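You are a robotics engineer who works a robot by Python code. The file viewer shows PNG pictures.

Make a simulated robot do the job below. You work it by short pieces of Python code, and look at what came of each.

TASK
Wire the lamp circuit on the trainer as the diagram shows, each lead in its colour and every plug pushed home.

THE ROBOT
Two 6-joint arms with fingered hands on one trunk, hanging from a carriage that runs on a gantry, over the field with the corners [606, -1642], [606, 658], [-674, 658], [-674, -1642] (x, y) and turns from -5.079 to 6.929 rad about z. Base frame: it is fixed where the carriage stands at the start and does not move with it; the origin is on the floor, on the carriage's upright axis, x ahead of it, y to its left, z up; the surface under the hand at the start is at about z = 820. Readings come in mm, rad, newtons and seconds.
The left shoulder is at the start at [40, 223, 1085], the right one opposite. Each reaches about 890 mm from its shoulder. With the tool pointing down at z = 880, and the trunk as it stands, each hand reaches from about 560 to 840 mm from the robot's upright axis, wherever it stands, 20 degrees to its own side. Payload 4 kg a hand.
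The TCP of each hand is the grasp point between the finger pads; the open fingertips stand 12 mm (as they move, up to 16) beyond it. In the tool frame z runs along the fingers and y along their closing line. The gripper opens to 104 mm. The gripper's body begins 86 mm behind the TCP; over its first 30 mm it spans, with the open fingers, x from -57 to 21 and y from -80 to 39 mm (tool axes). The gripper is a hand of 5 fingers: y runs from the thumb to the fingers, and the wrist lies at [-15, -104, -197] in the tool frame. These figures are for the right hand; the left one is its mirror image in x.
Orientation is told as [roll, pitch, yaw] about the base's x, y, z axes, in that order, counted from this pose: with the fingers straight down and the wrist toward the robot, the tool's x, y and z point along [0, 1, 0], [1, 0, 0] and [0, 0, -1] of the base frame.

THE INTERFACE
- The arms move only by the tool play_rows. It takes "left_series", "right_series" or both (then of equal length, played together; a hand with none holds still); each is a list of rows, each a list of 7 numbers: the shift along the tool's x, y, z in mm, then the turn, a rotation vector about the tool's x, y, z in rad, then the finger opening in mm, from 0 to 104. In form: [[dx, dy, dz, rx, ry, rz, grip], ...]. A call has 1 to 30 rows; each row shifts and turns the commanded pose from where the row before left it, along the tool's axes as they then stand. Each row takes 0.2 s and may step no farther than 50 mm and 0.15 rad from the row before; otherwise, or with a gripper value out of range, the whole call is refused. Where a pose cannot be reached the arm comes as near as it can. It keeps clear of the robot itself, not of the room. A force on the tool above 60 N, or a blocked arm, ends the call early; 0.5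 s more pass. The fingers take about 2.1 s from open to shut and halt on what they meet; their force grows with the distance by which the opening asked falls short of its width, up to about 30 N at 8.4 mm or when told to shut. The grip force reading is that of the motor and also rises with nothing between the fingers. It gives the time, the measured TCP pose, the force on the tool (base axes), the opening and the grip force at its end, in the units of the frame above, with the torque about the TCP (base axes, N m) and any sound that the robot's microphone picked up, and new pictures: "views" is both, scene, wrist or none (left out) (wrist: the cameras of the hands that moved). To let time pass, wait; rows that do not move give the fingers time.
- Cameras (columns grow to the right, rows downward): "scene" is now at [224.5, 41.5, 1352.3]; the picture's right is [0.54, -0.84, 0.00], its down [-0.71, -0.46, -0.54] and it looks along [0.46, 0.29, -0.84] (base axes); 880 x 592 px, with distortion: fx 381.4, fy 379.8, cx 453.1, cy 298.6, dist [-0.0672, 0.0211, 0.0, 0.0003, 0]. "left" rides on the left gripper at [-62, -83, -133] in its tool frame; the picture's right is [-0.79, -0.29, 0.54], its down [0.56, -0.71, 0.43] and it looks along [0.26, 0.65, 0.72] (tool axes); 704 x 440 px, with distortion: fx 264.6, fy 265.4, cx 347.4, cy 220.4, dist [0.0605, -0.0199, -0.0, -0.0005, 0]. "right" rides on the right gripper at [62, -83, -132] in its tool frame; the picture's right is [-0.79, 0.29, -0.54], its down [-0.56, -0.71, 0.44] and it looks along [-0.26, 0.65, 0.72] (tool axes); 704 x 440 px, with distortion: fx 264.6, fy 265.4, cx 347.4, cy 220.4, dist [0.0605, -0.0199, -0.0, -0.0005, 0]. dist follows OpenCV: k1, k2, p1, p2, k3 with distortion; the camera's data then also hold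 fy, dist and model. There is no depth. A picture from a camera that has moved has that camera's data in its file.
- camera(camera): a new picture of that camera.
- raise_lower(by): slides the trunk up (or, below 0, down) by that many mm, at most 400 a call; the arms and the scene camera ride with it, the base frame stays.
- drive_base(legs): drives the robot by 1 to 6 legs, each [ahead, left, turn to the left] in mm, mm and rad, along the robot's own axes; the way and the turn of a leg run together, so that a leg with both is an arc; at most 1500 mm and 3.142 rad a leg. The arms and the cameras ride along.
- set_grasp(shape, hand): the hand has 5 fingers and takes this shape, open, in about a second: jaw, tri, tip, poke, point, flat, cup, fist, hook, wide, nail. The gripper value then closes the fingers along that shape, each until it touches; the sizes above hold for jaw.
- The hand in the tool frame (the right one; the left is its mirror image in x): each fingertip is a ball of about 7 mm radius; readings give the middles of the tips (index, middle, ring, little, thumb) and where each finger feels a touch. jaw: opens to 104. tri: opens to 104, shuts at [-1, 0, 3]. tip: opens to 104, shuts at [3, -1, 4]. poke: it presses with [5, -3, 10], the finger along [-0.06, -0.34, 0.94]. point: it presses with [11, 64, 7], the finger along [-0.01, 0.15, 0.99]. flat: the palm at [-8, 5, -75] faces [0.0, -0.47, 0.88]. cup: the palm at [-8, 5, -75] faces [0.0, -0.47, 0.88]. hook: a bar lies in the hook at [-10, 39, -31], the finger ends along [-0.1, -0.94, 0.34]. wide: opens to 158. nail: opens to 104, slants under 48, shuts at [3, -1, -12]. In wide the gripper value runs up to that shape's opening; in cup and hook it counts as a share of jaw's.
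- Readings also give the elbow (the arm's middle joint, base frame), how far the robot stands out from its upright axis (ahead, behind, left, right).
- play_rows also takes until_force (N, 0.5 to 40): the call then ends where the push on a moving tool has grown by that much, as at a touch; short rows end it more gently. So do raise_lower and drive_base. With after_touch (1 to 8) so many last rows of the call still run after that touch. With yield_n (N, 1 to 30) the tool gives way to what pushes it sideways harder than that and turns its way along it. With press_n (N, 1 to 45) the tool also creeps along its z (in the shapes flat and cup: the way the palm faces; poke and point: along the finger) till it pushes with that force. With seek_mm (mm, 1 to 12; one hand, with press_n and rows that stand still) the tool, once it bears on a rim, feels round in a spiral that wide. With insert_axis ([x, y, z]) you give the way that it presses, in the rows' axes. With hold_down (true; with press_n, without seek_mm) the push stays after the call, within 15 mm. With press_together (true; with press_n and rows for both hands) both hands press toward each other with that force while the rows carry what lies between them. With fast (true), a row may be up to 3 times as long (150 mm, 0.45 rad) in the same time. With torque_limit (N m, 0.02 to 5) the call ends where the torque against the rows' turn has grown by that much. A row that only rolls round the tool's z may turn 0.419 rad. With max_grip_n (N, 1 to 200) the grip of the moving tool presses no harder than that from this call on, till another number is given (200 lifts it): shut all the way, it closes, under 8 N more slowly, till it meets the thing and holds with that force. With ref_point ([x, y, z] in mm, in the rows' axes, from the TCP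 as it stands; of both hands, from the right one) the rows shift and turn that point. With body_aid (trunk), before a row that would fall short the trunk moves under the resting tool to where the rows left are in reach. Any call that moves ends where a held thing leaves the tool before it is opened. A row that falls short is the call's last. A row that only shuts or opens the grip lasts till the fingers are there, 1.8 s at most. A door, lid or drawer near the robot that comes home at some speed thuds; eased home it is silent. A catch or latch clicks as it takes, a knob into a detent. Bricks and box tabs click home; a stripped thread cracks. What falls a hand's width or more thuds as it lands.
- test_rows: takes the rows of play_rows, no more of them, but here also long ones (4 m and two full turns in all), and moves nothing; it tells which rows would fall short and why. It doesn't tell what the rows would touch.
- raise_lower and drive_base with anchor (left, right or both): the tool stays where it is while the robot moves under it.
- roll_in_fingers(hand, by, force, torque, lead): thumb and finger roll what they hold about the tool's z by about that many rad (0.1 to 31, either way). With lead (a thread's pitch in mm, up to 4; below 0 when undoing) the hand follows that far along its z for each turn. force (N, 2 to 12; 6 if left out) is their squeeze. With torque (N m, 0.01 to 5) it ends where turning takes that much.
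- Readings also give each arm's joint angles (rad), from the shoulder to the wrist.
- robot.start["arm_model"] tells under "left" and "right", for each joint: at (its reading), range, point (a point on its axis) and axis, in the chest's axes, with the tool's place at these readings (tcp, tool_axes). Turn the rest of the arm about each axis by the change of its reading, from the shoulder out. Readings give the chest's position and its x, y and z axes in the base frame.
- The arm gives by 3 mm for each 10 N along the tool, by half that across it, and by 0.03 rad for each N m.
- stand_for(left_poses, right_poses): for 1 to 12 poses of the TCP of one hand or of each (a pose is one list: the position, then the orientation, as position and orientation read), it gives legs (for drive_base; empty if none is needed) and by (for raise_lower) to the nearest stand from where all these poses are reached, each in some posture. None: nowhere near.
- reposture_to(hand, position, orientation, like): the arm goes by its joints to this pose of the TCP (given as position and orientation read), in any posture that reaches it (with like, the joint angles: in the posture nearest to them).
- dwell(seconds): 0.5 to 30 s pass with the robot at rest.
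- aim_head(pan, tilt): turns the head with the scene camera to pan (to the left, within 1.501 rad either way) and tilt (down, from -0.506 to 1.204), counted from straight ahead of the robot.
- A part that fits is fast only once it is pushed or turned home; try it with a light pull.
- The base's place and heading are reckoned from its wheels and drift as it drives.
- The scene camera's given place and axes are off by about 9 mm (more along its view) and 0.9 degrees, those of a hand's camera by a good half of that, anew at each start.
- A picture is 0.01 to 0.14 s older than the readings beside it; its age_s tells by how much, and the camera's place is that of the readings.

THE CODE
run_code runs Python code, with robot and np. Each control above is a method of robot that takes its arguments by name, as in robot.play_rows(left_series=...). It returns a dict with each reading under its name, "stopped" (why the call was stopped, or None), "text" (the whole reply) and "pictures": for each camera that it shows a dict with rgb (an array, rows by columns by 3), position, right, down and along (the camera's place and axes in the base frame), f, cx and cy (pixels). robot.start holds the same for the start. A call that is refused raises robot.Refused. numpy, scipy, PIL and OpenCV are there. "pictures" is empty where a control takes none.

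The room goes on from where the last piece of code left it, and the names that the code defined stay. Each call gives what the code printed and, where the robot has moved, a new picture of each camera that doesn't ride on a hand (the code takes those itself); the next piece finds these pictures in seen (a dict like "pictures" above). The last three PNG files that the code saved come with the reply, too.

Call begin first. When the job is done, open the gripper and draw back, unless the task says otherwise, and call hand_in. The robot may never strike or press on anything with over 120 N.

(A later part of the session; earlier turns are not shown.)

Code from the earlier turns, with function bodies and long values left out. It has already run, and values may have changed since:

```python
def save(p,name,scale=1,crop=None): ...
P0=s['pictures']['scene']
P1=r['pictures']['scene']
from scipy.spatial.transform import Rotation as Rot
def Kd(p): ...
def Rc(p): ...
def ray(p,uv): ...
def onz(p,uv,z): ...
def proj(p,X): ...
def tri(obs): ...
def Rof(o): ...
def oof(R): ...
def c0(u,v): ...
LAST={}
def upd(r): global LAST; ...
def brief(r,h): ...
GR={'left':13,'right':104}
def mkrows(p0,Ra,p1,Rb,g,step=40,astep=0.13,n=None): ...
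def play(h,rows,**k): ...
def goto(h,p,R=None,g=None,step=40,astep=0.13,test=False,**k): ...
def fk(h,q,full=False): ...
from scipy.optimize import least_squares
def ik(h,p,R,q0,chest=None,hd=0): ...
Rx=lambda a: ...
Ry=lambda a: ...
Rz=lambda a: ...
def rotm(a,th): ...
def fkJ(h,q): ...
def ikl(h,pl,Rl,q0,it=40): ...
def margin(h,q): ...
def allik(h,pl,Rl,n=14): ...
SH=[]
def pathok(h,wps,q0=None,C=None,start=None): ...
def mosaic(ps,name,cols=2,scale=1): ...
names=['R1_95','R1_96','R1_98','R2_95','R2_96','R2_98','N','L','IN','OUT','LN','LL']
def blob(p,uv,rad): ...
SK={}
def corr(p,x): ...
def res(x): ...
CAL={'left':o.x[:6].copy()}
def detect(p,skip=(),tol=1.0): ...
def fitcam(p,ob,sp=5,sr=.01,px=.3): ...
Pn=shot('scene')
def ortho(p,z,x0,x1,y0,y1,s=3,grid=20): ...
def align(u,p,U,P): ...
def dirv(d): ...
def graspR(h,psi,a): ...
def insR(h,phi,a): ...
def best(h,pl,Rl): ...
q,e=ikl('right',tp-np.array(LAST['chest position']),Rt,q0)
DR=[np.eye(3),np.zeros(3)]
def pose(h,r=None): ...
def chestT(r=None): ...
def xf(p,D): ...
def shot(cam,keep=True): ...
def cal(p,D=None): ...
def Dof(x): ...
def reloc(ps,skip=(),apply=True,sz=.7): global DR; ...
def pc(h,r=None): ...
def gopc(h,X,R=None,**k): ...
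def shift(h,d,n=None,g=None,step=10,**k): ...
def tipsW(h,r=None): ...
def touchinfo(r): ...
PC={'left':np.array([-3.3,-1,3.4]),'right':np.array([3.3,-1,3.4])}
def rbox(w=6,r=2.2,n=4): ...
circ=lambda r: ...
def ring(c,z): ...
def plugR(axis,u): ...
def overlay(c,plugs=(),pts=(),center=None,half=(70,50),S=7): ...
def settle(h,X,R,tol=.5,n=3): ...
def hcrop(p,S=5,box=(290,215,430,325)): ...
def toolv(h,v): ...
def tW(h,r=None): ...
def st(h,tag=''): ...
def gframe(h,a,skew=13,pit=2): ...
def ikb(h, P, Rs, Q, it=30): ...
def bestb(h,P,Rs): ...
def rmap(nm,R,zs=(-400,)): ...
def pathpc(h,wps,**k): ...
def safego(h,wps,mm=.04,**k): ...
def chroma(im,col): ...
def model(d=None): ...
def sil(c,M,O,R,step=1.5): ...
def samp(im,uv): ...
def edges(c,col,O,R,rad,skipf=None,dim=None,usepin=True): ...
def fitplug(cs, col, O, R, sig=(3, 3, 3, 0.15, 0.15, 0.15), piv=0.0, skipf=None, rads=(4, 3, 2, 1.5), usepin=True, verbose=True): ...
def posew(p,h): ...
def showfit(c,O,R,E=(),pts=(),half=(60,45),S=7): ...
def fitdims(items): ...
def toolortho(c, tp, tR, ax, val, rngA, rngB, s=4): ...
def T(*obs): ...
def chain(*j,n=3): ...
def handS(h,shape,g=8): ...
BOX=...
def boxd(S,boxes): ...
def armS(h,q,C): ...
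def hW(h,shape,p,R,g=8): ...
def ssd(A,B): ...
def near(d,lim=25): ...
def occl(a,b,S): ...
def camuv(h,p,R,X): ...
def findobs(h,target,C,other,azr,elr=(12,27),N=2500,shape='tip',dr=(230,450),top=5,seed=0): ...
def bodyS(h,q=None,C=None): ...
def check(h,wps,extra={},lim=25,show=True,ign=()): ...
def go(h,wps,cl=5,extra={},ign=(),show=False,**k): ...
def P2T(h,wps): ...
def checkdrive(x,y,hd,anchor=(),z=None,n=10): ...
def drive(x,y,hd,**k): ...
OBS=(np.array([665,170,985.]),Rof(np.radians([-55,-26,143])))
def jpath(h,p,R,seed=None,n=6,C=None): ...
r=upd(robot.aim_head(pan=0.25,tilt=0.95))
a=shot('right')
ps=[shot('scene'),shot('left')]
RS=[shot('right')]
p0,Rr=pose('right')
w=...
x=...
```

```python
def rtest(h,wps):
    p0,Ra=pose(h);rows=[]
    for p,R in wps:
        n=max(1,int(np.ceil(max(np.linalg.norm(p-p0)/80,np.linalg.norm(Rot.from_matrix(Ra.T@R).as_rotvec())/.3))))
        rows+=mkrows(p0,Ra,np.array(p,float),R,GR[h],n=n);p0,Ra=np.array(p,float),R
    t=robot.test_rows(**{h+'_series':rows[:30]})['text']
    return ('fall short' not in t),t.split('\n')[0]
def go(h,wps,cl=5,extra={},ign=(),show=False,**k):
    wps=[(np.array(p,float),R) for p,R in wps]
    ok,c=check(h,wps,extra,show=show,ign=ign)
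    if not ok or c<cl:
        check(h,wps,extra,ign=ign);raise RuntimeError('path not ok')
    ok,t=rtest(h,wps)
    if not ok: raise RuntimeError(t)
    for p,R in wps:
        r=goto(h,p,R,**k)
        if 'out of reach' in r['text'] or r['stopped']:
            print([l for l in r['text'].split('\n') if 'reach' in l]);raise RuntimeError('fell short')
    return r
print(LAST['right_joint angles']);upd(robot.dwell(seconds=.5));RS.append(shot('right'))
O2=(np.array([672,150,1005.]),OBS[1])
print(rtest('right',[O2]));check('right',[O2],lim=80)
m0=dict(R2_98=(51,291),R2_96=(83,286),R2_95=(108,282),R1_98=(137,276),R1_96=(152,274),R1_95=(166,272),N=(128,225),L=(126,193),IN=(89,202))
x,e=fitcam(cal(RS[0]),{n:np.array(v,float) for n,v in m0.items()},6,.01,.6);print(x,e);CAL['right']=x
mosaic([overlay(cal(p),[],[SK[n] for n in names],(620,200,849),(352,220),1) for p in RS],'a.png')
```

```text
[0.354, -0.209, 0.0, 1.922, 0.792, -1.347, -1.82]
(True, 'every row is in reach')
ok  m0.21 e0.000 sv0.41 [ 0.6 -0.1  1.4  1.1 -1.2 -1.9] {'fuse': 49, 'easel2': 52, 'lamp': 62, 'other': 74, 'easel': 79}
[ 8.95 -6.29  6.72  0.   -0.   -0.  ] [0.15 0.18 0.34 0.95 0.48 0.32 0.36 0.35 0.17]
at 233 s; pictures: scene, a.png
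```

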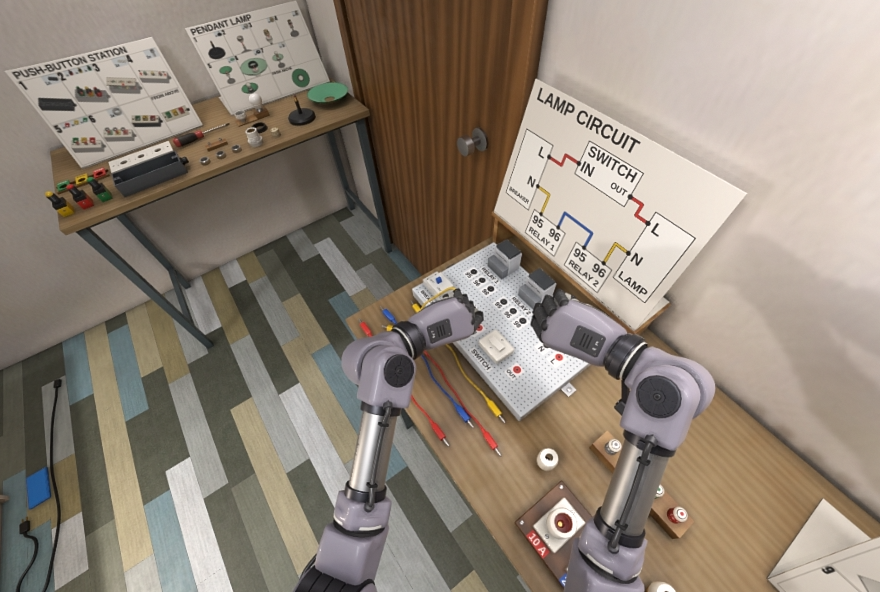

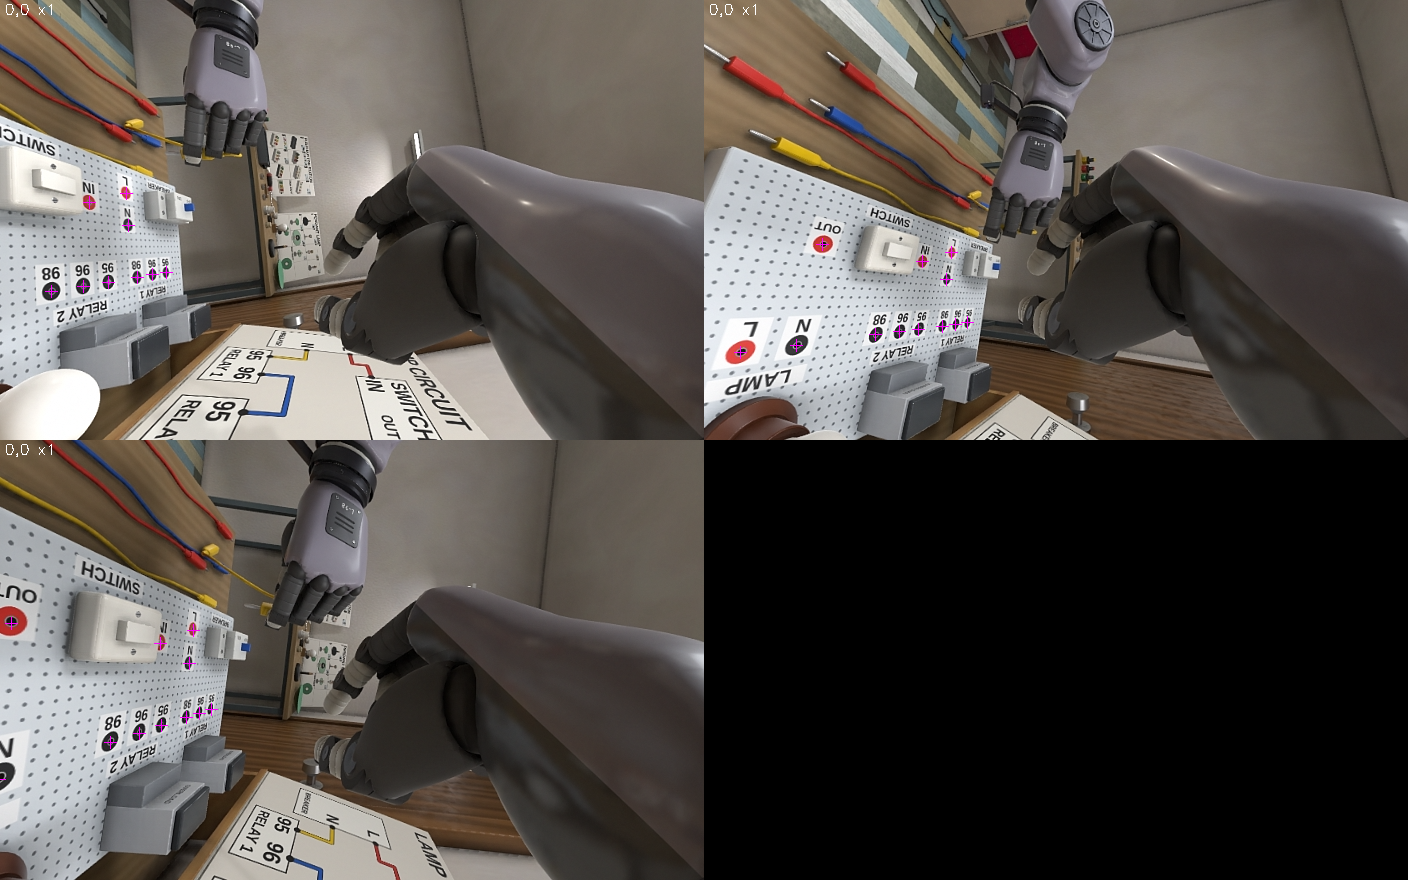

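```python
go('right',[O2],cl=30);upd(robot.dwell(seconds=.5));RS.append(shot('right'))
ANG=np.linspace(0,2*np.pi,24,endpoint=False);CS=np.c_[np.cos(ANG),np.sin(ANG),0*ANG]
def detect(c,skip=(),tol=4.):
    g=np.asarray(c['rgb'])[...,1].astype(np.float32);H,W=g.shape;out={}
    for n in names:
        if n in skip:continue
        X=SK[n].copy();v=X-c['position'];d=v@c['along']
        if d<40 or d/np.linalg.norm(v)<.5 or -v[2]/np.linalg.norm(v)<.22:continue
        uv=proj(c,X)[0]
        J=np.array([proj(c,X+[1,0,0])[0]-uv,proj(c,X+[0,1,0])[0]-uv]).T
        if not(10<uv[0]<W-10 and 10<uv[1]<H-10):continue
        gr=np.arange(-tol,tol+.01,.5);D=np.array([(a,b) for a in gr for b in gr])
        def val(D,r): return samp(g,uv+(D[:,None]+CS[None,:,:2]*r)@J.T)
        con=val(D,9.8)-val(D,6.3);k=np.argmax(np.percentile(con,25,axis=1)+con.mean(1));cen=D[k]
        if np.percentile(con[k],12)<18:continue
        rs=np.arange(5.5,10.6,.2)
        for it in range(2):
            V=samp(g,proj(c,(X+np.r_[cen,0]+CS[:,None]*rs[None,:,None]).reshape(-1,3)).reshape(24,-1,2))
            G=np.maximum(np.diff(V,axis=1),0)**2;e=(G*(rs[1:]-.1)).sum(1)/(G.sum(1)+1e-6)
            A=np.c_[CS[:,:2],np.ones(24),np.cos(2*ANG),np.sin(2*ANG)];s_=np.linalg.lstsq(A,e,rcond=None)[0];cen=cen+s_[:2]
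        if np.std(e-A@s_)<.45 and abs(s_[2]-8)<.8: out[n]=proj(c,X+np.r_[cen,0])[0]
    return out
Ls=[q for q in SH if q['cam']=='left'];Ss=[q for q in SH if q['cam']=='scene']
V=[(q,0) for q in Ls[:9]]+[(q,1) for q in (Ls[9],Ls[10],Ls[11],Ls[12],Ls[33])]+[(Ls[35],2)]+[(q,2) for q in RS]+[(P0,0),(P1,0),(Pn,0),(Ss[-2],1),(Ss[-1],2)]
I3=[np.eye(3),np.zeros(3)]
OBv=[detect(cal(q,I3 if k==0 else DR)) for q,k in V];print([len(o) for o in OBv])
cams=['left','right','scene']
def unpack(x): return {c:x[6*i:6*i+6] for i,c in enumerate(cams)},x[18:30].reshape(3,4),x[30:].reshape(-1,6)
def res(x):
    cl,D,pv=unpack(x);r=[]
    for (q,k),ob,d in zip(V,OBv,pv):
        if not ob:continue
        c=xf(corr(corr(q,cl[q.get('cam','scene')]),d),Dof(D[k]))
        r.append(((proj(c,np.array([SK[n] for n in ob]))-np.array(list(ob.values())))/.25).ravel())
    return np.concatenate(r+[(x[:18].reshape(3,6)/[7,7,7,.012,.012,.012]).ravel(),(D[1:,2]-D[0,2])/.3,(pv/[.6,.6,.6,.002,.002,.002]).ravel()])
x0=np.r_[CAL['left'],CAL['right'],CAL['scene'],np.zeros(12),np.zeros(6*len(V))]
o=least_squares(res,x0,x_scale=np.r_[[1,1,1,.003,.003,.003]*3,[1,1,1,.003]*3,[1,1,1,.003,.003,.003]*len(V)],loss='soft_l1',max_nfev=25)
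cl,D,pv=unpack(o.x)
for c in cams:print(c,cl[c][:3],np.degrees(cl[c][3:]),'was',CAL[c][:3],np.degrees(CAL[c][3:]))
print(D*[1,1,1,57.3]);print((pv*[1,1,1,1e3,1e3,1e3]).round(1));print(np.median(np.abs(o.fun[:2*sum(len(b) for b in OBv)]))*.25)
```

```text
[11, 12, 11, 4, 9, 8, 7, 7, 9, 7, 8, 3, 7, 12, 12, 9, 12, 8, 8, 12, 12, 12, 10, 9]
left [ 3.58 -1.9  -5.96] [-0.42 -0.04  0.06] was [ 4.13 -1.57 -5.52] [-0.4  -0.13  0.06]
right [ 6.35 -6.36  6.63] [ 0.07  0.12 -0.21] was [ 8.95 -6.29  6.72] [ 0.02 -0.05 -0.19]
scene [ 3.93  1.6  -1.11] [-0.33 -0.68  0.6 ] was [ 5.1   1.46 -1.2 ] [-0.38 -0.76  0.61]
[[-0.11 -0.21 -0.74  0.05]
 [-0.67  0.22 -0.93  0.04]
 [ 1.22 -0.63 -0.84  0.02]]
[[-0.  -0.2 -0.   1.1 -0.6 -1.4]
 [ 0.2 -0.3 -0.9  1.4  0.9  1. ]
 [ 0.3  0.1 -0.1 -0.9 -0.5  0.6]
 [-0.5  0.  -0.3 -0.2 -1.1 -0.7]
 [ 0.2  0.2  1.2  0.  -0.8  0.1]
 [ 0.  -0.1 -0.1  0.3  0.6  1.2]
 [-0.6  0.  -0.3 -0.1 -1.2  1.2]
 [ 0.2 -0.4 -0.5  0.6  0.2 -0.4]
 [-0.2  0.2  0.5 -0.7 -1.6  1. ]
 [-0.3 -0.1 -0.2  0.8 -0.6 -0. ]
 [ 0.7  0.4  1.4 -0.6  1.7 -1.2]
 [ 0.   0.1  0.1 -0.5  0.4 -0.3]
 [-0.  -0.1  0.5 -0.4  1.2  0.8]
 [-0.2  0.3 -0.5 -0.2  0.7 -1.1]
 [ 0.2 -0.1  0.3 -0.4  0.6 -0.7]
 [ 0.2 -0.2 -0.1  0.4 -0.2  0.6]
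 [-0.1 -0.1  0.5  0.8  0.1 -0. ]
 [ 0.4  0.1 -0.  -0.1  1.5 -0.5]
 [-0.5  0.2 -0.2 -1.2 -1.3 -0.1]
 [ 0.1  0.   0.   0.3  0.2  0.4]
 [ 0.  -0.  -0.1 -0.1 -0.1 -0.3]
 [ 0.   0.   0.   0.   0.1  0. ]
 [ 0.1 -0.   0.  -0.   0.6 -0.1]
 [-0.1  0.   0.  -0.4 -1.2  0.1]]
0.03926115307834266
at 235 s; pictures: scene
```

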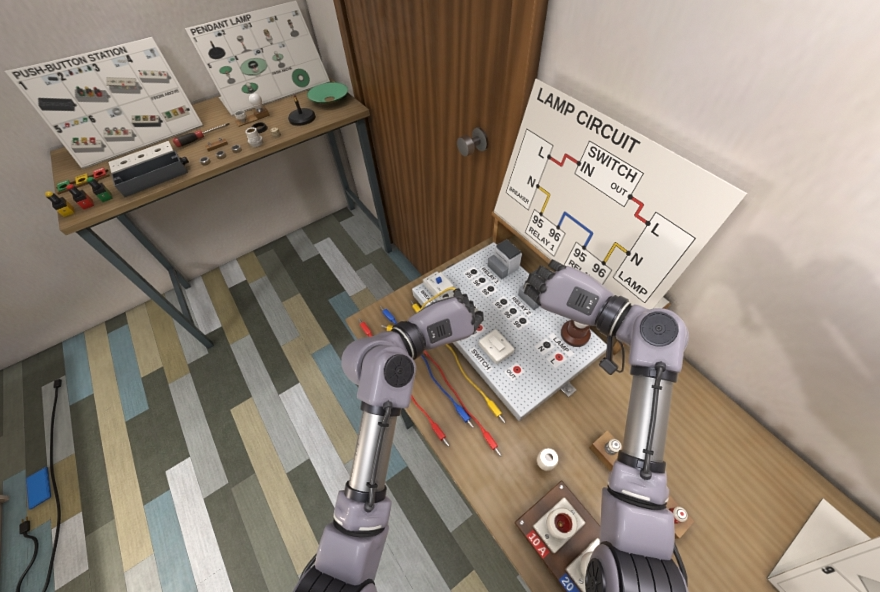

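```python
CAL.update({c:cl[c].copy() for c in cams})
for n in names: SK[n][2]=850.3
DR=Dof(np.r_[D[2][:2],0,D[2][3]])
for k in BOX: b=list(BOX[k]);b[5]+=1;BOX[k]=tuple(b)
def refine(p,skip=(),v=True):
    c=cal(p);ob=detect(c,skip)
    if len(ob)>=2:
        x,e=fitcam(c,ob,.8,.003,.2);c=corr(c,x)
        if v:print(p['cam'],len(ob),'sockets; shift',x[:3],np.round(x[3:]*1e3,1),'err',e.max().round(2))
    elif v: print(p['cam'],'no sockets')
    return c
def reloc(ps,skip=(),tol=5):
    global DR
    D=DR
    for it in range(2):
        obs=[detect(cal(p,D),skip,tol if it==0 else 3) for p in ps]
        def f(x):
            r=[]
            for p,ob in zip(ps,obs):
                c=cal(p,Dof(np.r_[x[:2],0,x[2]]));r+=[(proj(c,SK[n])[0]-b)/.4 for n,b in ob.items()]
            return np.r_[np.ravel(r),x[2]/.01]
        o=least_squares(f,np.zeros(3),x_scale=[1,1,.003],loss='soft_l1');D=Dof(np.r_[o.x[:2],0,o.x[2]])
    print('drift',o.x[:2],np.degrees(o.x[2]).round(2),[len(b) for b in obs],'res',np.round(np.abs(o.fun[:-1]).max()*.4,2),np.round(np.median(np.abs(o.fun[:-1]))*.4,2))
    assert sum(len(b) for b in obs)>=3
    DR=D
    for p in ps:p['D']=D
R=insR('left',-45,25)
go('left',P2T('left',[(SK['L']+[0,0,90],R),(SK['L']+[0,0,60],R)]),cl=15,step=15,show=True);upd(robot.dwell(seconds=.5));st('left')
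a=shot('left');b=shot('right');ca=refine(a);cb=refine(b)
tp,tR=pose('left');u,ax=gframe('left',25);Rp=tR@plugR(ax,u);O=pc('left')+Rp[:,2]*16
mosaic([overlay(c,[(O,Rp)],[SK['L']],O+[0,0,-15],hf,S) for c,hf,S in [(ca,(50,35),7),(cb,(35,24),10)]],'a.png')
save(b,'b.png',2)
```

```text
ok  m0.25 e0.000 sv0.36 [ 0.3 -0.1  1.6  0.8 -0.8 -1.9] {}
ok  m0.33 e0.000 sv0.33 [ 0.3 -0.1  1.5  0.8 -0.7 -2. ] {}
 pc [570.5  263.79 908.51] F [ 0.06 -0.14  0.07] g 4.9 13.4 tips [[576.8, 257.5, 907.8], [561.8, 273.0, 909.0]] touch [(0, [573.3, 261.1, 907.2]), (4, [566.5, 269.0, 907.1])]  
left no sockets
right 8 sockets; shift [-0.54  0.18 -0.13] [-1.2 -1.3 -0.2] err 0.09
at 238 s; pictures: scene, a.png, b.png
```

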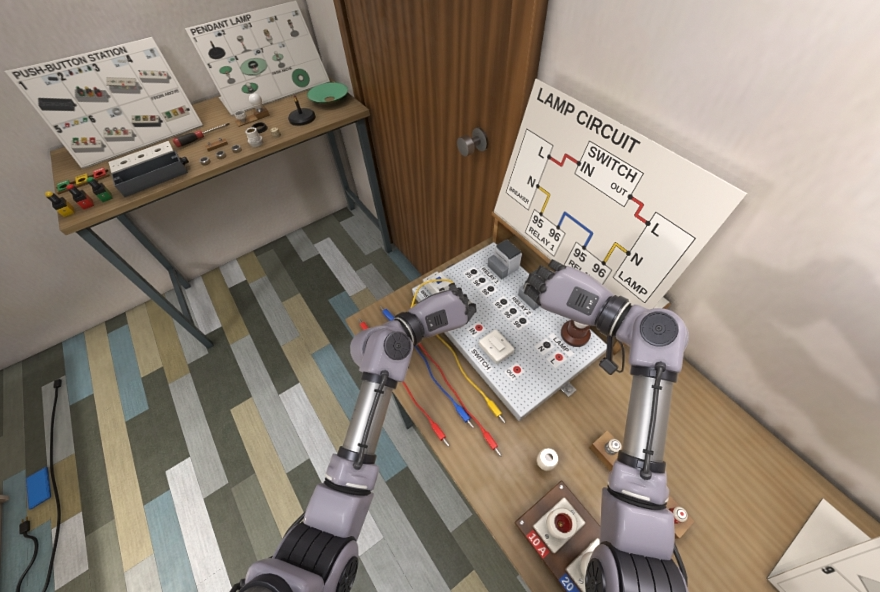

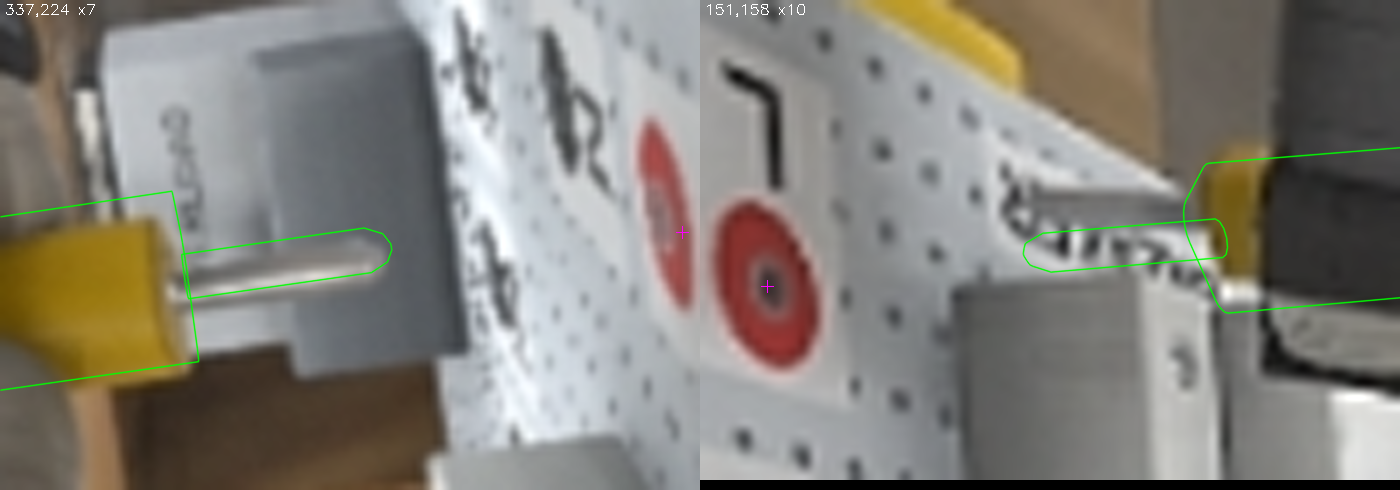

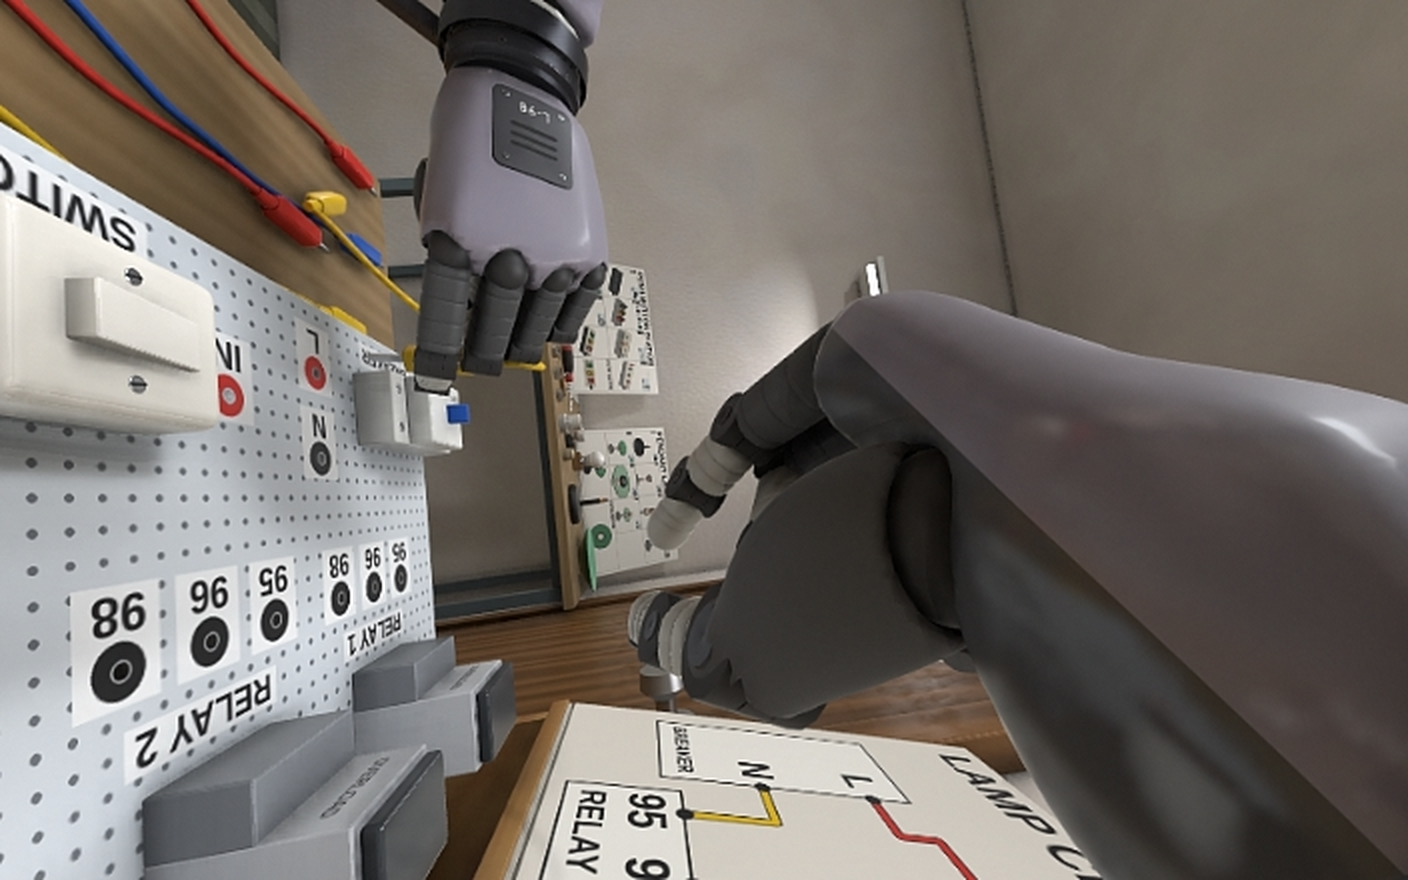

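```python
def px(u0,v0,S,x,y): return np.array([u0+(x+.5)/S-.5,v0+(y+.5)/S-.5])
x,e=fitcam(cal(a),{'L':px(337,224,7,664,215)},.8,.003,.3);ca=corr(cal(a),x);print(x)
tip,e1=tri([(ca,px(337,224,7,388,253)),(cb,px(151,158,10,332,203))])
root,e2=tri([(ca,px(337,224,7,168,290)),(cb,px(151,158,10,535,200))])
print(tip,e1,root,e2,(tip-root)/np.linalg.norm(tip-root),np.linalg.norm(tip-root),pc('left'),(tip-pc('left'))/np.linalg.norm(tip-pc('left')))
ax=(tip-root)/np.linalg.norm(tip-root)
O,Rp,Es=fitplug([ca,cb],'y',tip-ax*17.8,plugR(ax,tR@u),sig=(.6,.6,.6,.05,.05,.1),piv=17.8,skipf=lambda X,k:k=='b' and (-25<X[2]<-6 or X[2]<-31),rads=(2,1.5))
print(O+Rp[:,2]*17.8,Rp[:,2])
mosaic([showfit(c,O,Rp,E,[SK['L']],hf,S) for c,E,hf,S in [(ca,Es[0],(50,35),7),(cb,Es[1],(35,24),10)]],'a.png')
```

```text
[ 1.04  1.02 -0.3  -0.    0.    0.  ]
[565.28 264.33 874.79] [array([-0.9,  0.6]), array([-0.7,  0. ])] [566.44 265.16 893.28] [array([-0.7,  0.4]), array([-0.5,  0.1])] [-0.06 -0.04 -1.  ] 18.537849415128903 [570.5  263.79 908.51] [-0.15  0.02 -0.99]
fit d [ 0.24 -0.17 -0.44] [-1.86  0.99  2.1 ] sd [0.15 0.22 0.11] [0.61 0.4  3.11] n [71, 45] med 0.11
[565.59 264.31 875.21] [-0.07 -0.08 -0.99]
at 238 s; pictures: a.png
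```

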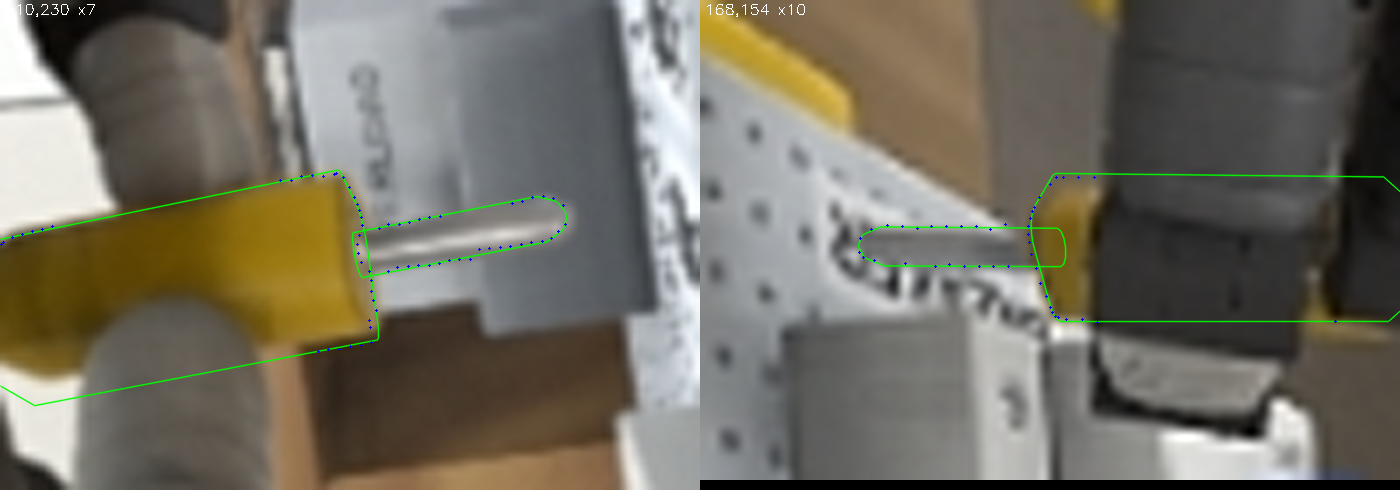

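```python
tip=np.array([565.4,264.3,875.0]);axp=np.array([-.065,-.05,-1]);axp/=np.linalg.norm(axp)
tp,tR=pose('left');HELD=dict(tip=tR.T@(tip-tp),ax=tR.T@axp)
def tipnow(h): 
    p,R=pose(h);return p+R@HELD['tip']
d=SK['L']+[0,0,4]-tip
print(near(boxd(hW('left','nail',tp+d,tR),BOX),30),tp+d+tR@[-68,-93,-146])
r=shift('left',d,step=4);upd(robot.dwell(seconds=.5));st('left');print(tipnow('left'))
a=shot('left');b=shot('right');ca=refine(a);cb=refine(b)
def showpin(cs,h,sk,z=6):
    t=tipnow(h);ax=pose(h)[1]@HELD['ax'];ims=[]
    for c in cs:
        dd=np.linalg.norm(c['position']-t);S=int(np.clip(round(dd/c['f']*13),6,22))
        o=overlay(c,[],[t,t-ax*17.8,SK[sk]],SK[sk]+[0,0,z],(350//S,260//S),S);ims.append(o)
    mosaic(ims,'a.png',len(ims))
showpin([ca,cb],'left','L')
```

```text
{'brk': 19, 'table': 24, 'brk2': 24, 'board': 28} [411.33 212.34 867.5 ]
 pc [575.79 266.8  888.32] F [ 0.13 -0.07 -0.01] g 4.9 14.0 tips [[582.1, 260.5, 887.6], [567.1, 276.0, 888.8]] touch [(0, [579.5, 263.4, 886.4]), (4, [571.8, 272.6, 887.4])]  
[570.64 267.32 854.82]
left no sockets
right 8 sockets; shift [-0.49  0.26 -0.14] [-1.2 -1.3 -0.2] err 0.1
at 240 s; pictures: scene, a.png
```

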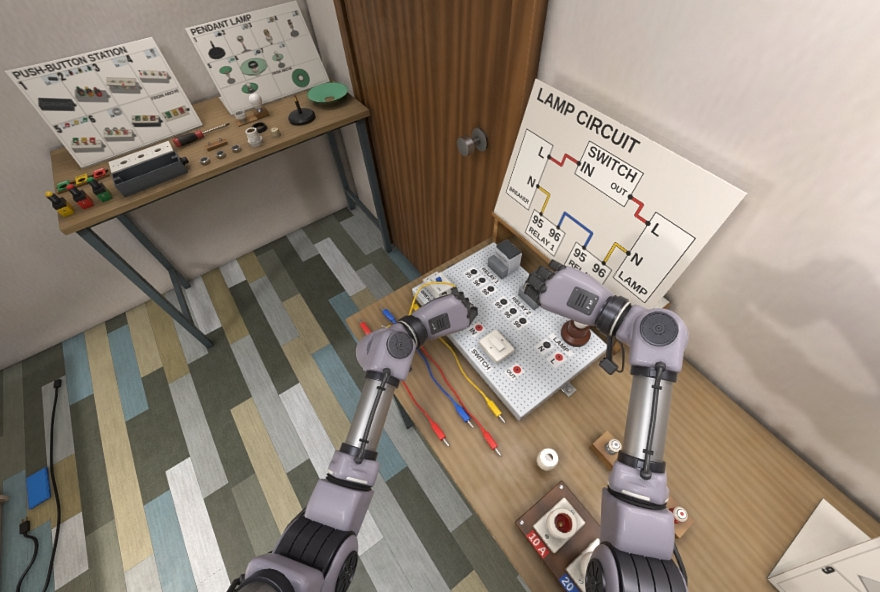

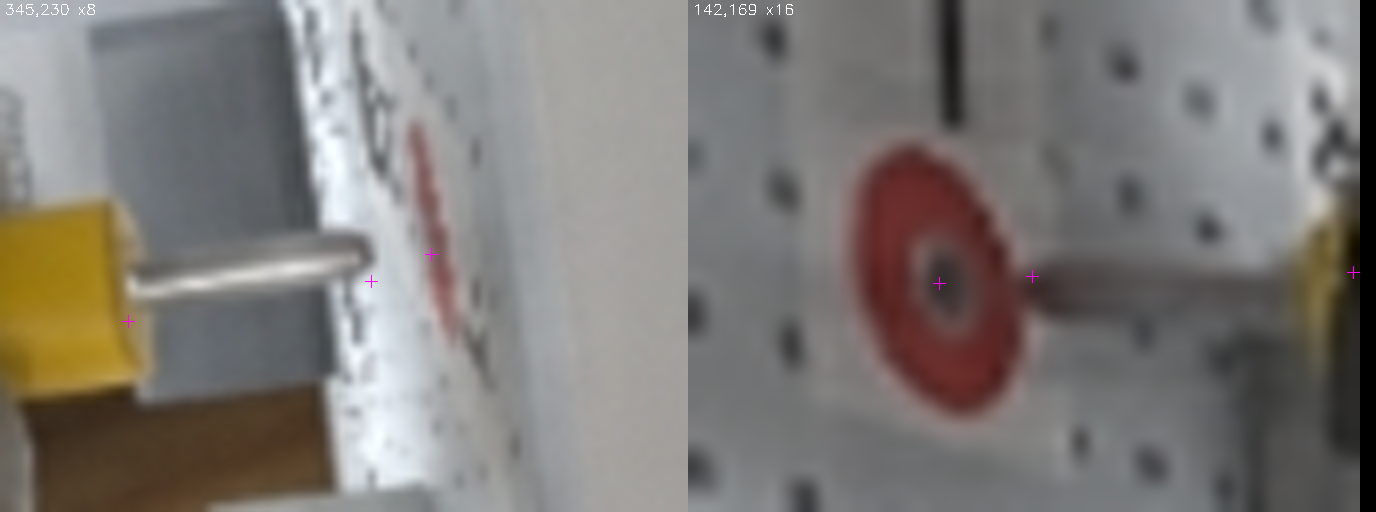

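```python
x,e=fitcam(cal(a),{'L':px(345,230,8,433,232)},.8,.003,.3);ca=corr(cal(a),x)
tip,e1=tri([(ca,px(345,230,8,372,250)),(cb,px(142,169,16,1023-688,290))]);print(tip,e1)
tp,tR=pose('left');HELD['tip']=tR.T@(tip-tp)
d=SK['L']-tip;d[2]=0
if np.linalg.norm(d)>.4: shift('left',d)
print(tipnow('left'))
for i in range(3):
    r=shift('left',(0,0,-4),step=.8,until_force=3);st('left');print('tip',tipnow('left'))
    if r['stopped']:break
a=shot('left');b=shot('right');ca=refine(a);cb=refine(b)
showpin([ca,cb],'left','L')
```

```text
[571.62 266.87 854.62] [array([ 0.2, -0.1]), array([ 0.1, -0. ])]
[571.62 265.07 854.02]
 pc [574.59 265.6  883.42] F [-0.2 -0.1 -0.3] g 4.9 13.2 tips [[580.9, 259.3, 882.7], [565.9, 274.8, 883.9]] touch [(0, [577.7, 263.1, 881.4]), (4, [570.3, 271.3, 882.7])]  
tip [570.42 265.67 849.72]
 pc [574.59 265.9  879.42] F [ 0.3 -0.9  0.3] g 5.0 13.5 tips [[580.9, 259.6, 878.7], [566.1, 274.4, 879.8]] touch [(0, [578.6, 263.6, 877.5]), (4, [570.1, 271.3, 878.4])]  
tip [570.42 265.97 845.72]
 pc [572.98 266.5  879.82] F [ 0.7 -1.5 -0.6] g 4.6 22.9 tips [[579.2, 260.0, 878.6], [564.5, 275.0, 880.2]] touch [(0, [577.7, 264.5, 878.3]), (4, [569.8, 272.9, 877.5])] stopped in row 4 (left hand): the force on the tool changed by as much as was asked; the commanded pose now lies on the row's line, as far along as the tool got 
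tip [568.86 266.53 846.11]
left no sockets
right 8 sockets; shift [-0.48  0.1  -0.19] [-1.2 -1.4 -0.8] err 0.06
at 244 s; pictures: scene, a.png
```

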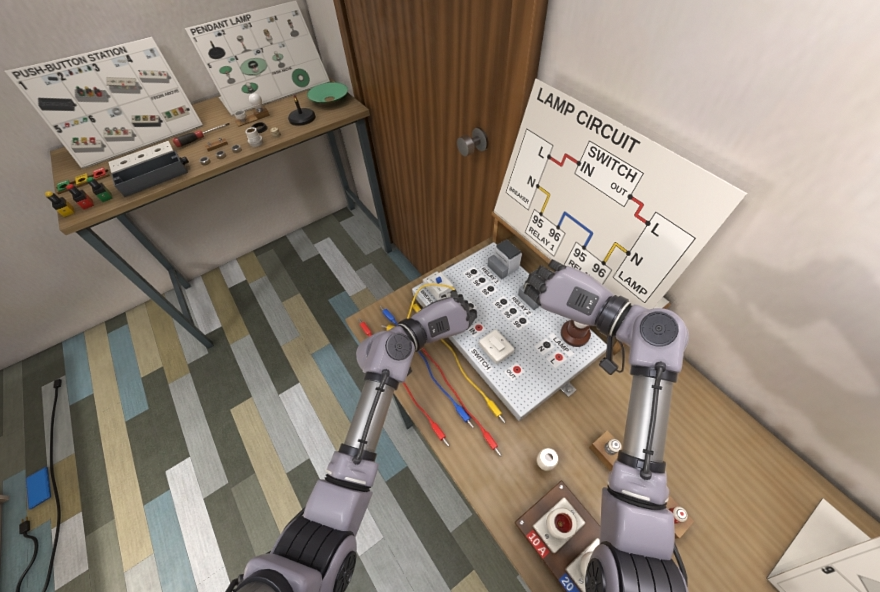

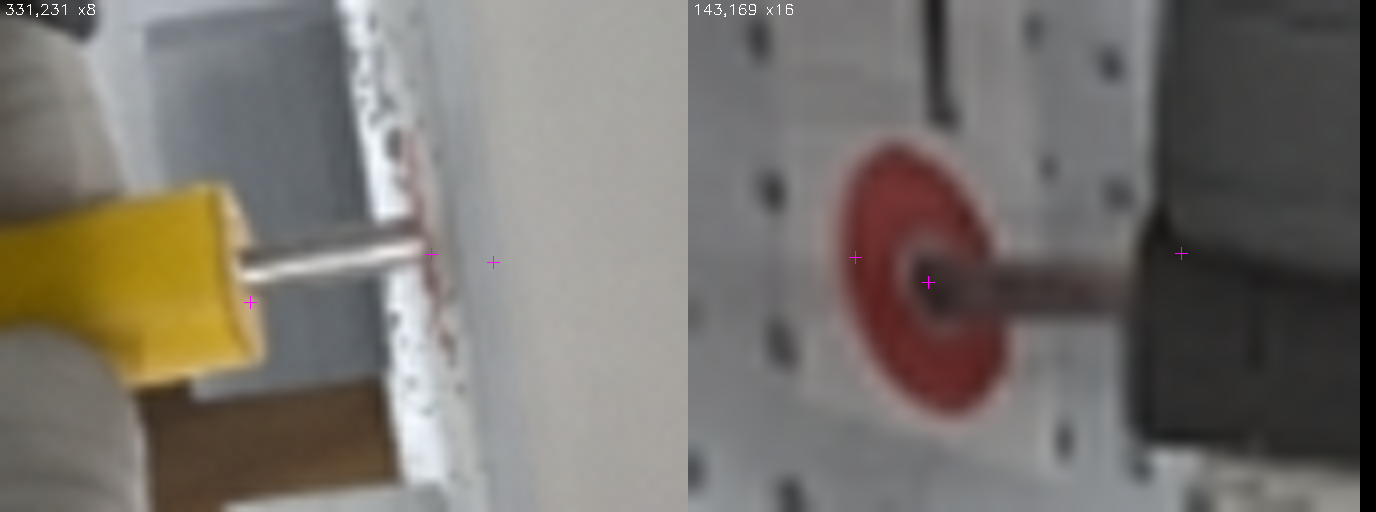

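```python
for i in range(5):
    r=shift('left',(0,0,-1.5),step=.75);r=upd(robot.dwell(seconds=.5));st('left');print('   tip',tipnow('left'),r['left_ft_torque'])
    if abs(r['left_mean force'][2])>12:break
a=shot('left');b=shot('right');ca=refine(a);cb=refine(b)
showpin([ca,cb],'left','L');save(b,'b.png',2)
```

```text
pc [575.01 265.28 878.27] F [ 1.17 -0.73  2.54] g 4.6 29.9 tips [[581.0, 258.9, 877.6], [566.9, 273.3, 879.4]] touch [(0, [579.1, 262.2, 877.2]), (4, [571.4, 269.7, 878.6])]  
   tip [571.03 265.39 844.54] [-0.02, -0.02, 0.0]
 pc [575.21 265.67 877.77] F [ 2.02 -1.21  4.48] g 3.8 29.8 tips [[581.2, 259.3, 877.1], [567.1, 273.7, 880.5]] touch [(0, [580.3, 262.2, 876.3]), (4, [571.9, 271.2, 878.8])]  
   tip [571.26 265.72 844.05] [-0.09, -0.04, 0.02]
 pc [575.82 267.27 878.55] F [ 1.82 -0.59  6.63] g 4.1 30.0 tips [[581.8, 260.9, 877.9], [567.0, 274.7, 880.4]] touch [(0, [580.0, 263.1, 877.2]), (4, [570.9, 271.7, 879.5])]  
   tip [571.86 267.4  844.83] [-0.06, 0.08, 0.02]
 pc [576.32 266.87 876.95] F [ 1.66 -1.19  7.98] g 4.1 29.7 tips [[582.3, 260.5, 876.3], [567.5, 274.3, 878.7]] touch [(0, [580.0, 263.4, 876.8]), (4, [571.6, 270.8, 877.7])]  
   tip [572.41 266.96 843.22] [-0.09, 0.04, 0.07]
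 pc [576.53 266.95 876.62] F [ 1.78 -0.78  9.41] g 4.2 29.9 tips [[582.5, 260.6, 876.0], [567.7, 274.4, 878.4]] touch [(0, [580.4, 262.5, 875.6]), (4, [571.6, 271.4, 877.3])]  
   tip [572.66 267.09 842.89] [-0.13, 0.08, 0.05]
left no sockets
right 9 sockets; shift [0.61 0.48 0.04] [-1.3 -0.  -1.9] err 1.05
at 250 s; pictures: scene, a.png, b.png
```

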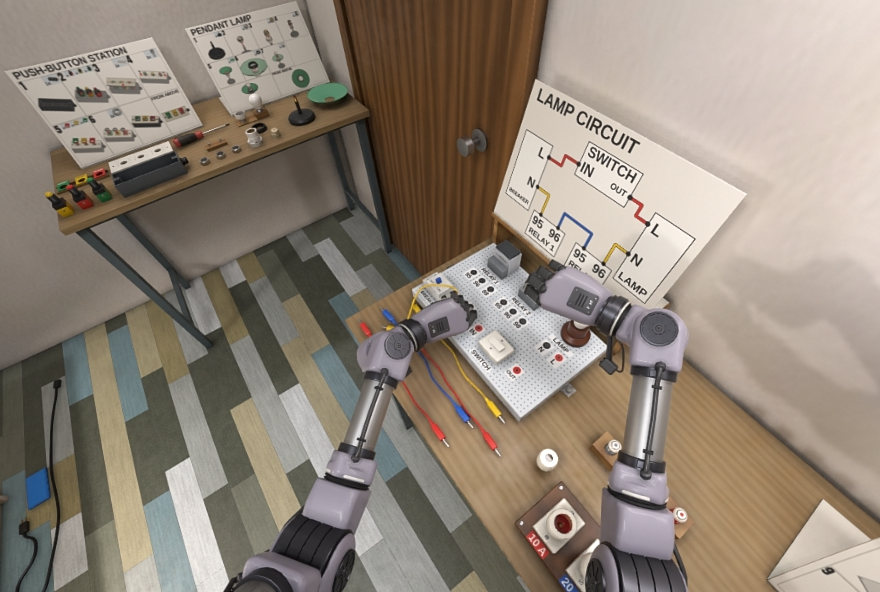

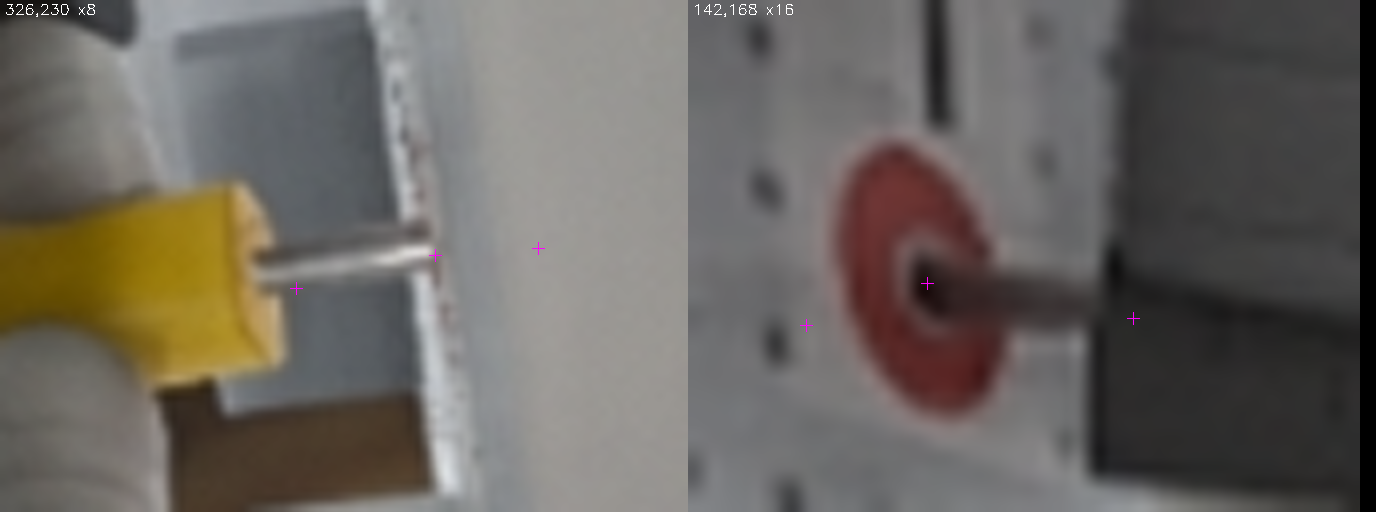

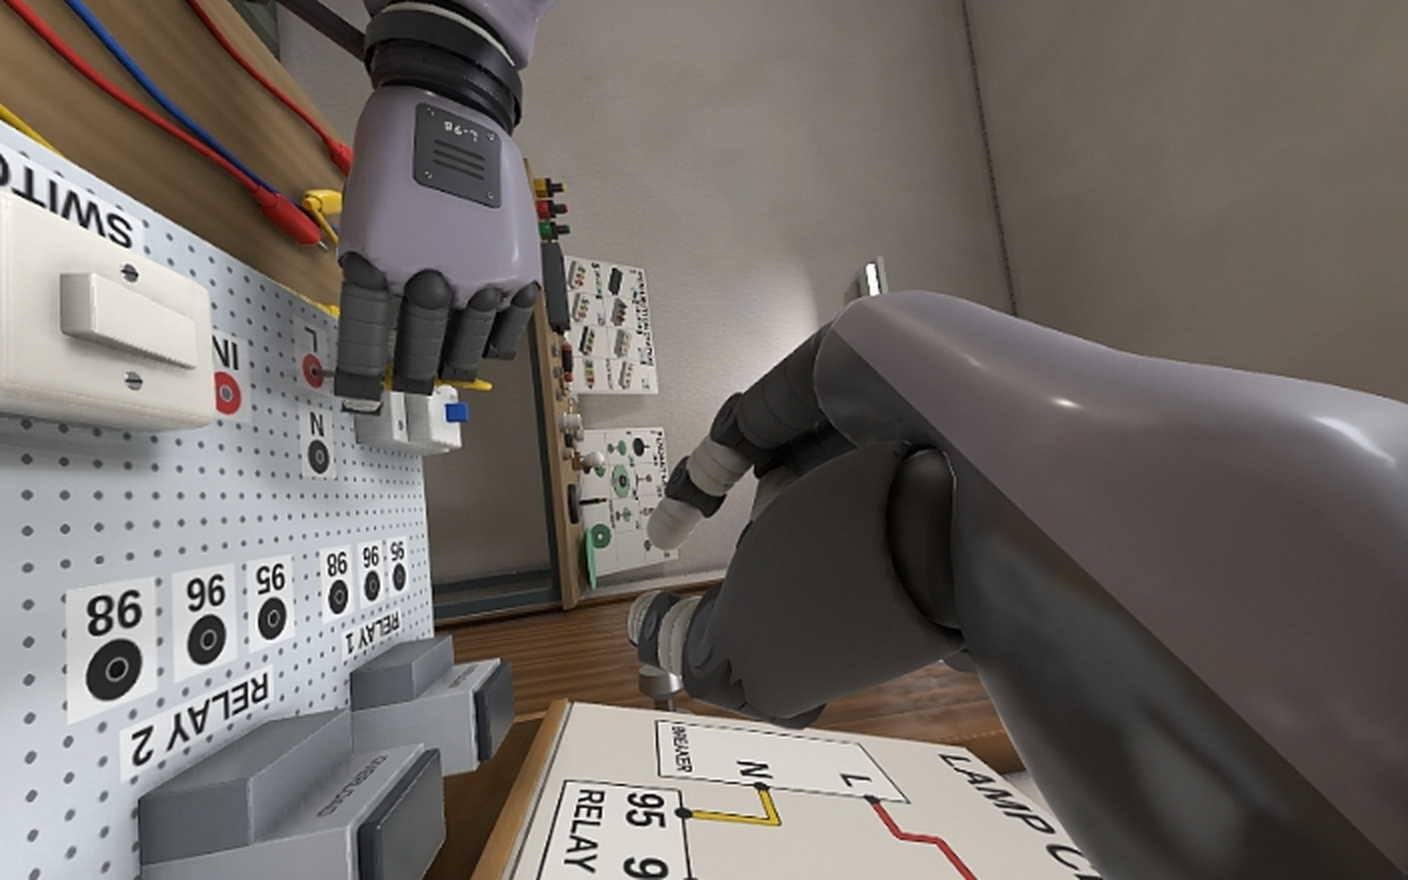

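```python
r=shift('left',(0,0,3.5),step=1);upd(robot.dwell(seconds=.5));st('left')
r=shift('left',(-4,-.5,0),step=1);upd(robot.dwell(seconds=.5));st('left')
a0=shot('left')
for i in range(5):
    r=shift('left',(0,0,-1.5),step=.75);r=upd(robot.dwell(seconds=.5));st('left');print('   ',r['left_ft_torque'])
    if abs(r['left_mean force'][2])>13 or pc('left')[2]<873:break
a=shot('left');b=shot('right');ca=refine(a);cb=refine(b,['L'])
showpin([cal(a0),ca,cb],'left','L')
```

```text
pc [576.13 266.46 877.05] F [ 1.08 -0.46  4.51] g 4.2 30.0 tips [[582.1, 260.1, 876.4], [567.3, 273.9, 878.9]] touch [(0, [580.3, 262.2, 875.3]), (4, [572.7, 271.0, 876.3])]  
 pc [573.82 265.76 877.82] F [5.16 1.04 3.19] g 3.8 29.8 tips [[580.6, 259.0, 876.8], [565.5, 272.9, 878.8]] touch [(0, [579.1, 261.6, 875.1]), (4, [569.7, 269.9, 876.8])]  
 pc [572.32 265.86 875.03] F [3.58 1.34 3.33] g 3.4 29.5 tips [[580.1, 259.1, 873.1], [564.0, 273.3, 874.8]] touch [(0, [576.8, 263.0, 872.8]), (4, [568.7, 270.1, 874.0])]  
    [0.0, -0.09, 0.02]
 pc [571.32 266.26 874.03] F [4.11 0.83 3.55] g 3.8 30.4 tips [[579.1, 259.5, 872.1], [563.0, 273.7, 873.8]] touch [(0, [576.8, 262.7, 871.4]), (4, [567.7, 270.5, 872.6])]  
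    [0.0, -0.08, 0.04]
 pc [570.99 265.89 872.94] F [ 2.84 -1.09  4.95] g 4.0 30.6 tips [[578.8, 259.1, 871.0], [562.7, 273.4, 872.7]] touch [(0, [576.0, 262.5, 870.2]), (4, [566.6, 270.5, 872.5])]  
    [0.03, -0.05, 0.02]
left no sockets
right 8 sockets; shift [ 0.62 -0.   -0.02] [-0.6 -0.5 -5.3] err 0.65
at 257 s; pictures: scene
```

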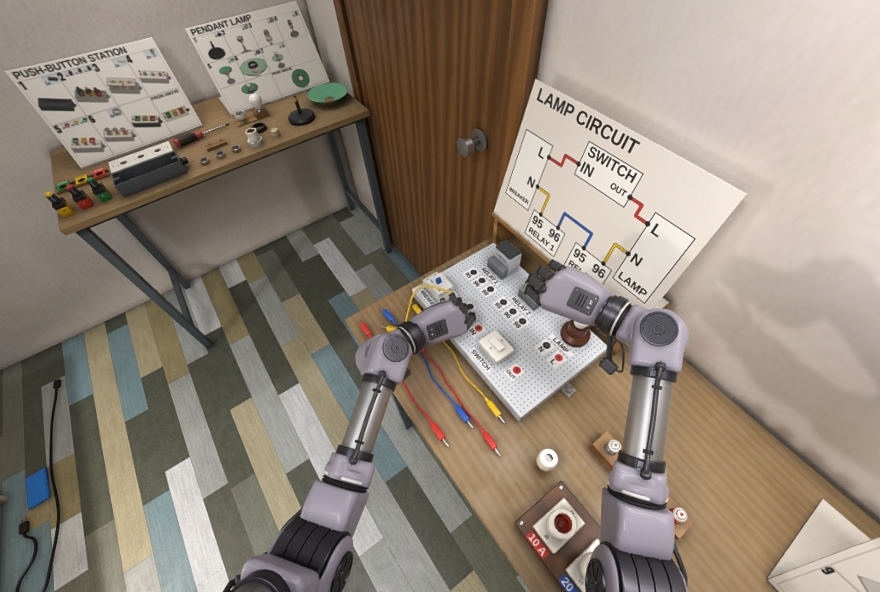

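```python
def pivot(h,deg,**k):
    p,R=pose(h);u=R@gframe(h,0)[0];sg=-1 if h=='left' else 1
    R2=Rot.from_rotvec(u*np.radians(deg)*sg).as_matrix()@R
    n=int(np.ceil(abs(deg)/2.5));rv=Rot.from_matrix(R.T@R2).as_rotvec()/n
    print('wrist z',(p+R@[0,-104,-197])[2].round(),'->',(pc(h)+R2@(np.array([0,-104,-197])-PC[h]))[2].round())
    return R2,[[0,0,0]+rv.tolist()+[GR[h]]]*n
R2,rows=pivot('left',20)
print(check('left',P2T('left',[(pc('left'),R2)]),lim=40),rtest('left',P2T('left',[(pc('left'),R2)])))
r=shift('left',(1,0,1.5));r=play('left',[[0,0,0,0,0,0,0]]*4,max_grip_n=8);st('left')
```

```text
wrist z 930.0 -> 986.0
ok  m0.33 e0.000 sv0.33 [ 0.5 -0.1  1.3  0.7 -0.9 -1.7] {'board': 14, 'brk': 15, 'brk2': 25, 'table': 26, 'sw': 35}
(np.True_, np.float64(13.574761908200458)) (True, 'every row is in reach')
 pc [571.9  264.19 873.18] F [ 2.42 -1.5   2.17] g 5.8 8.8 tips [[579.7, 257.4, 871.3], [562.4, 272.7, 873.2]] touch [(0, [576.6, 261.6, 871.7]), (4, [567.0, 268.6, 872.0])]
at 259 s; pictures: scene
```

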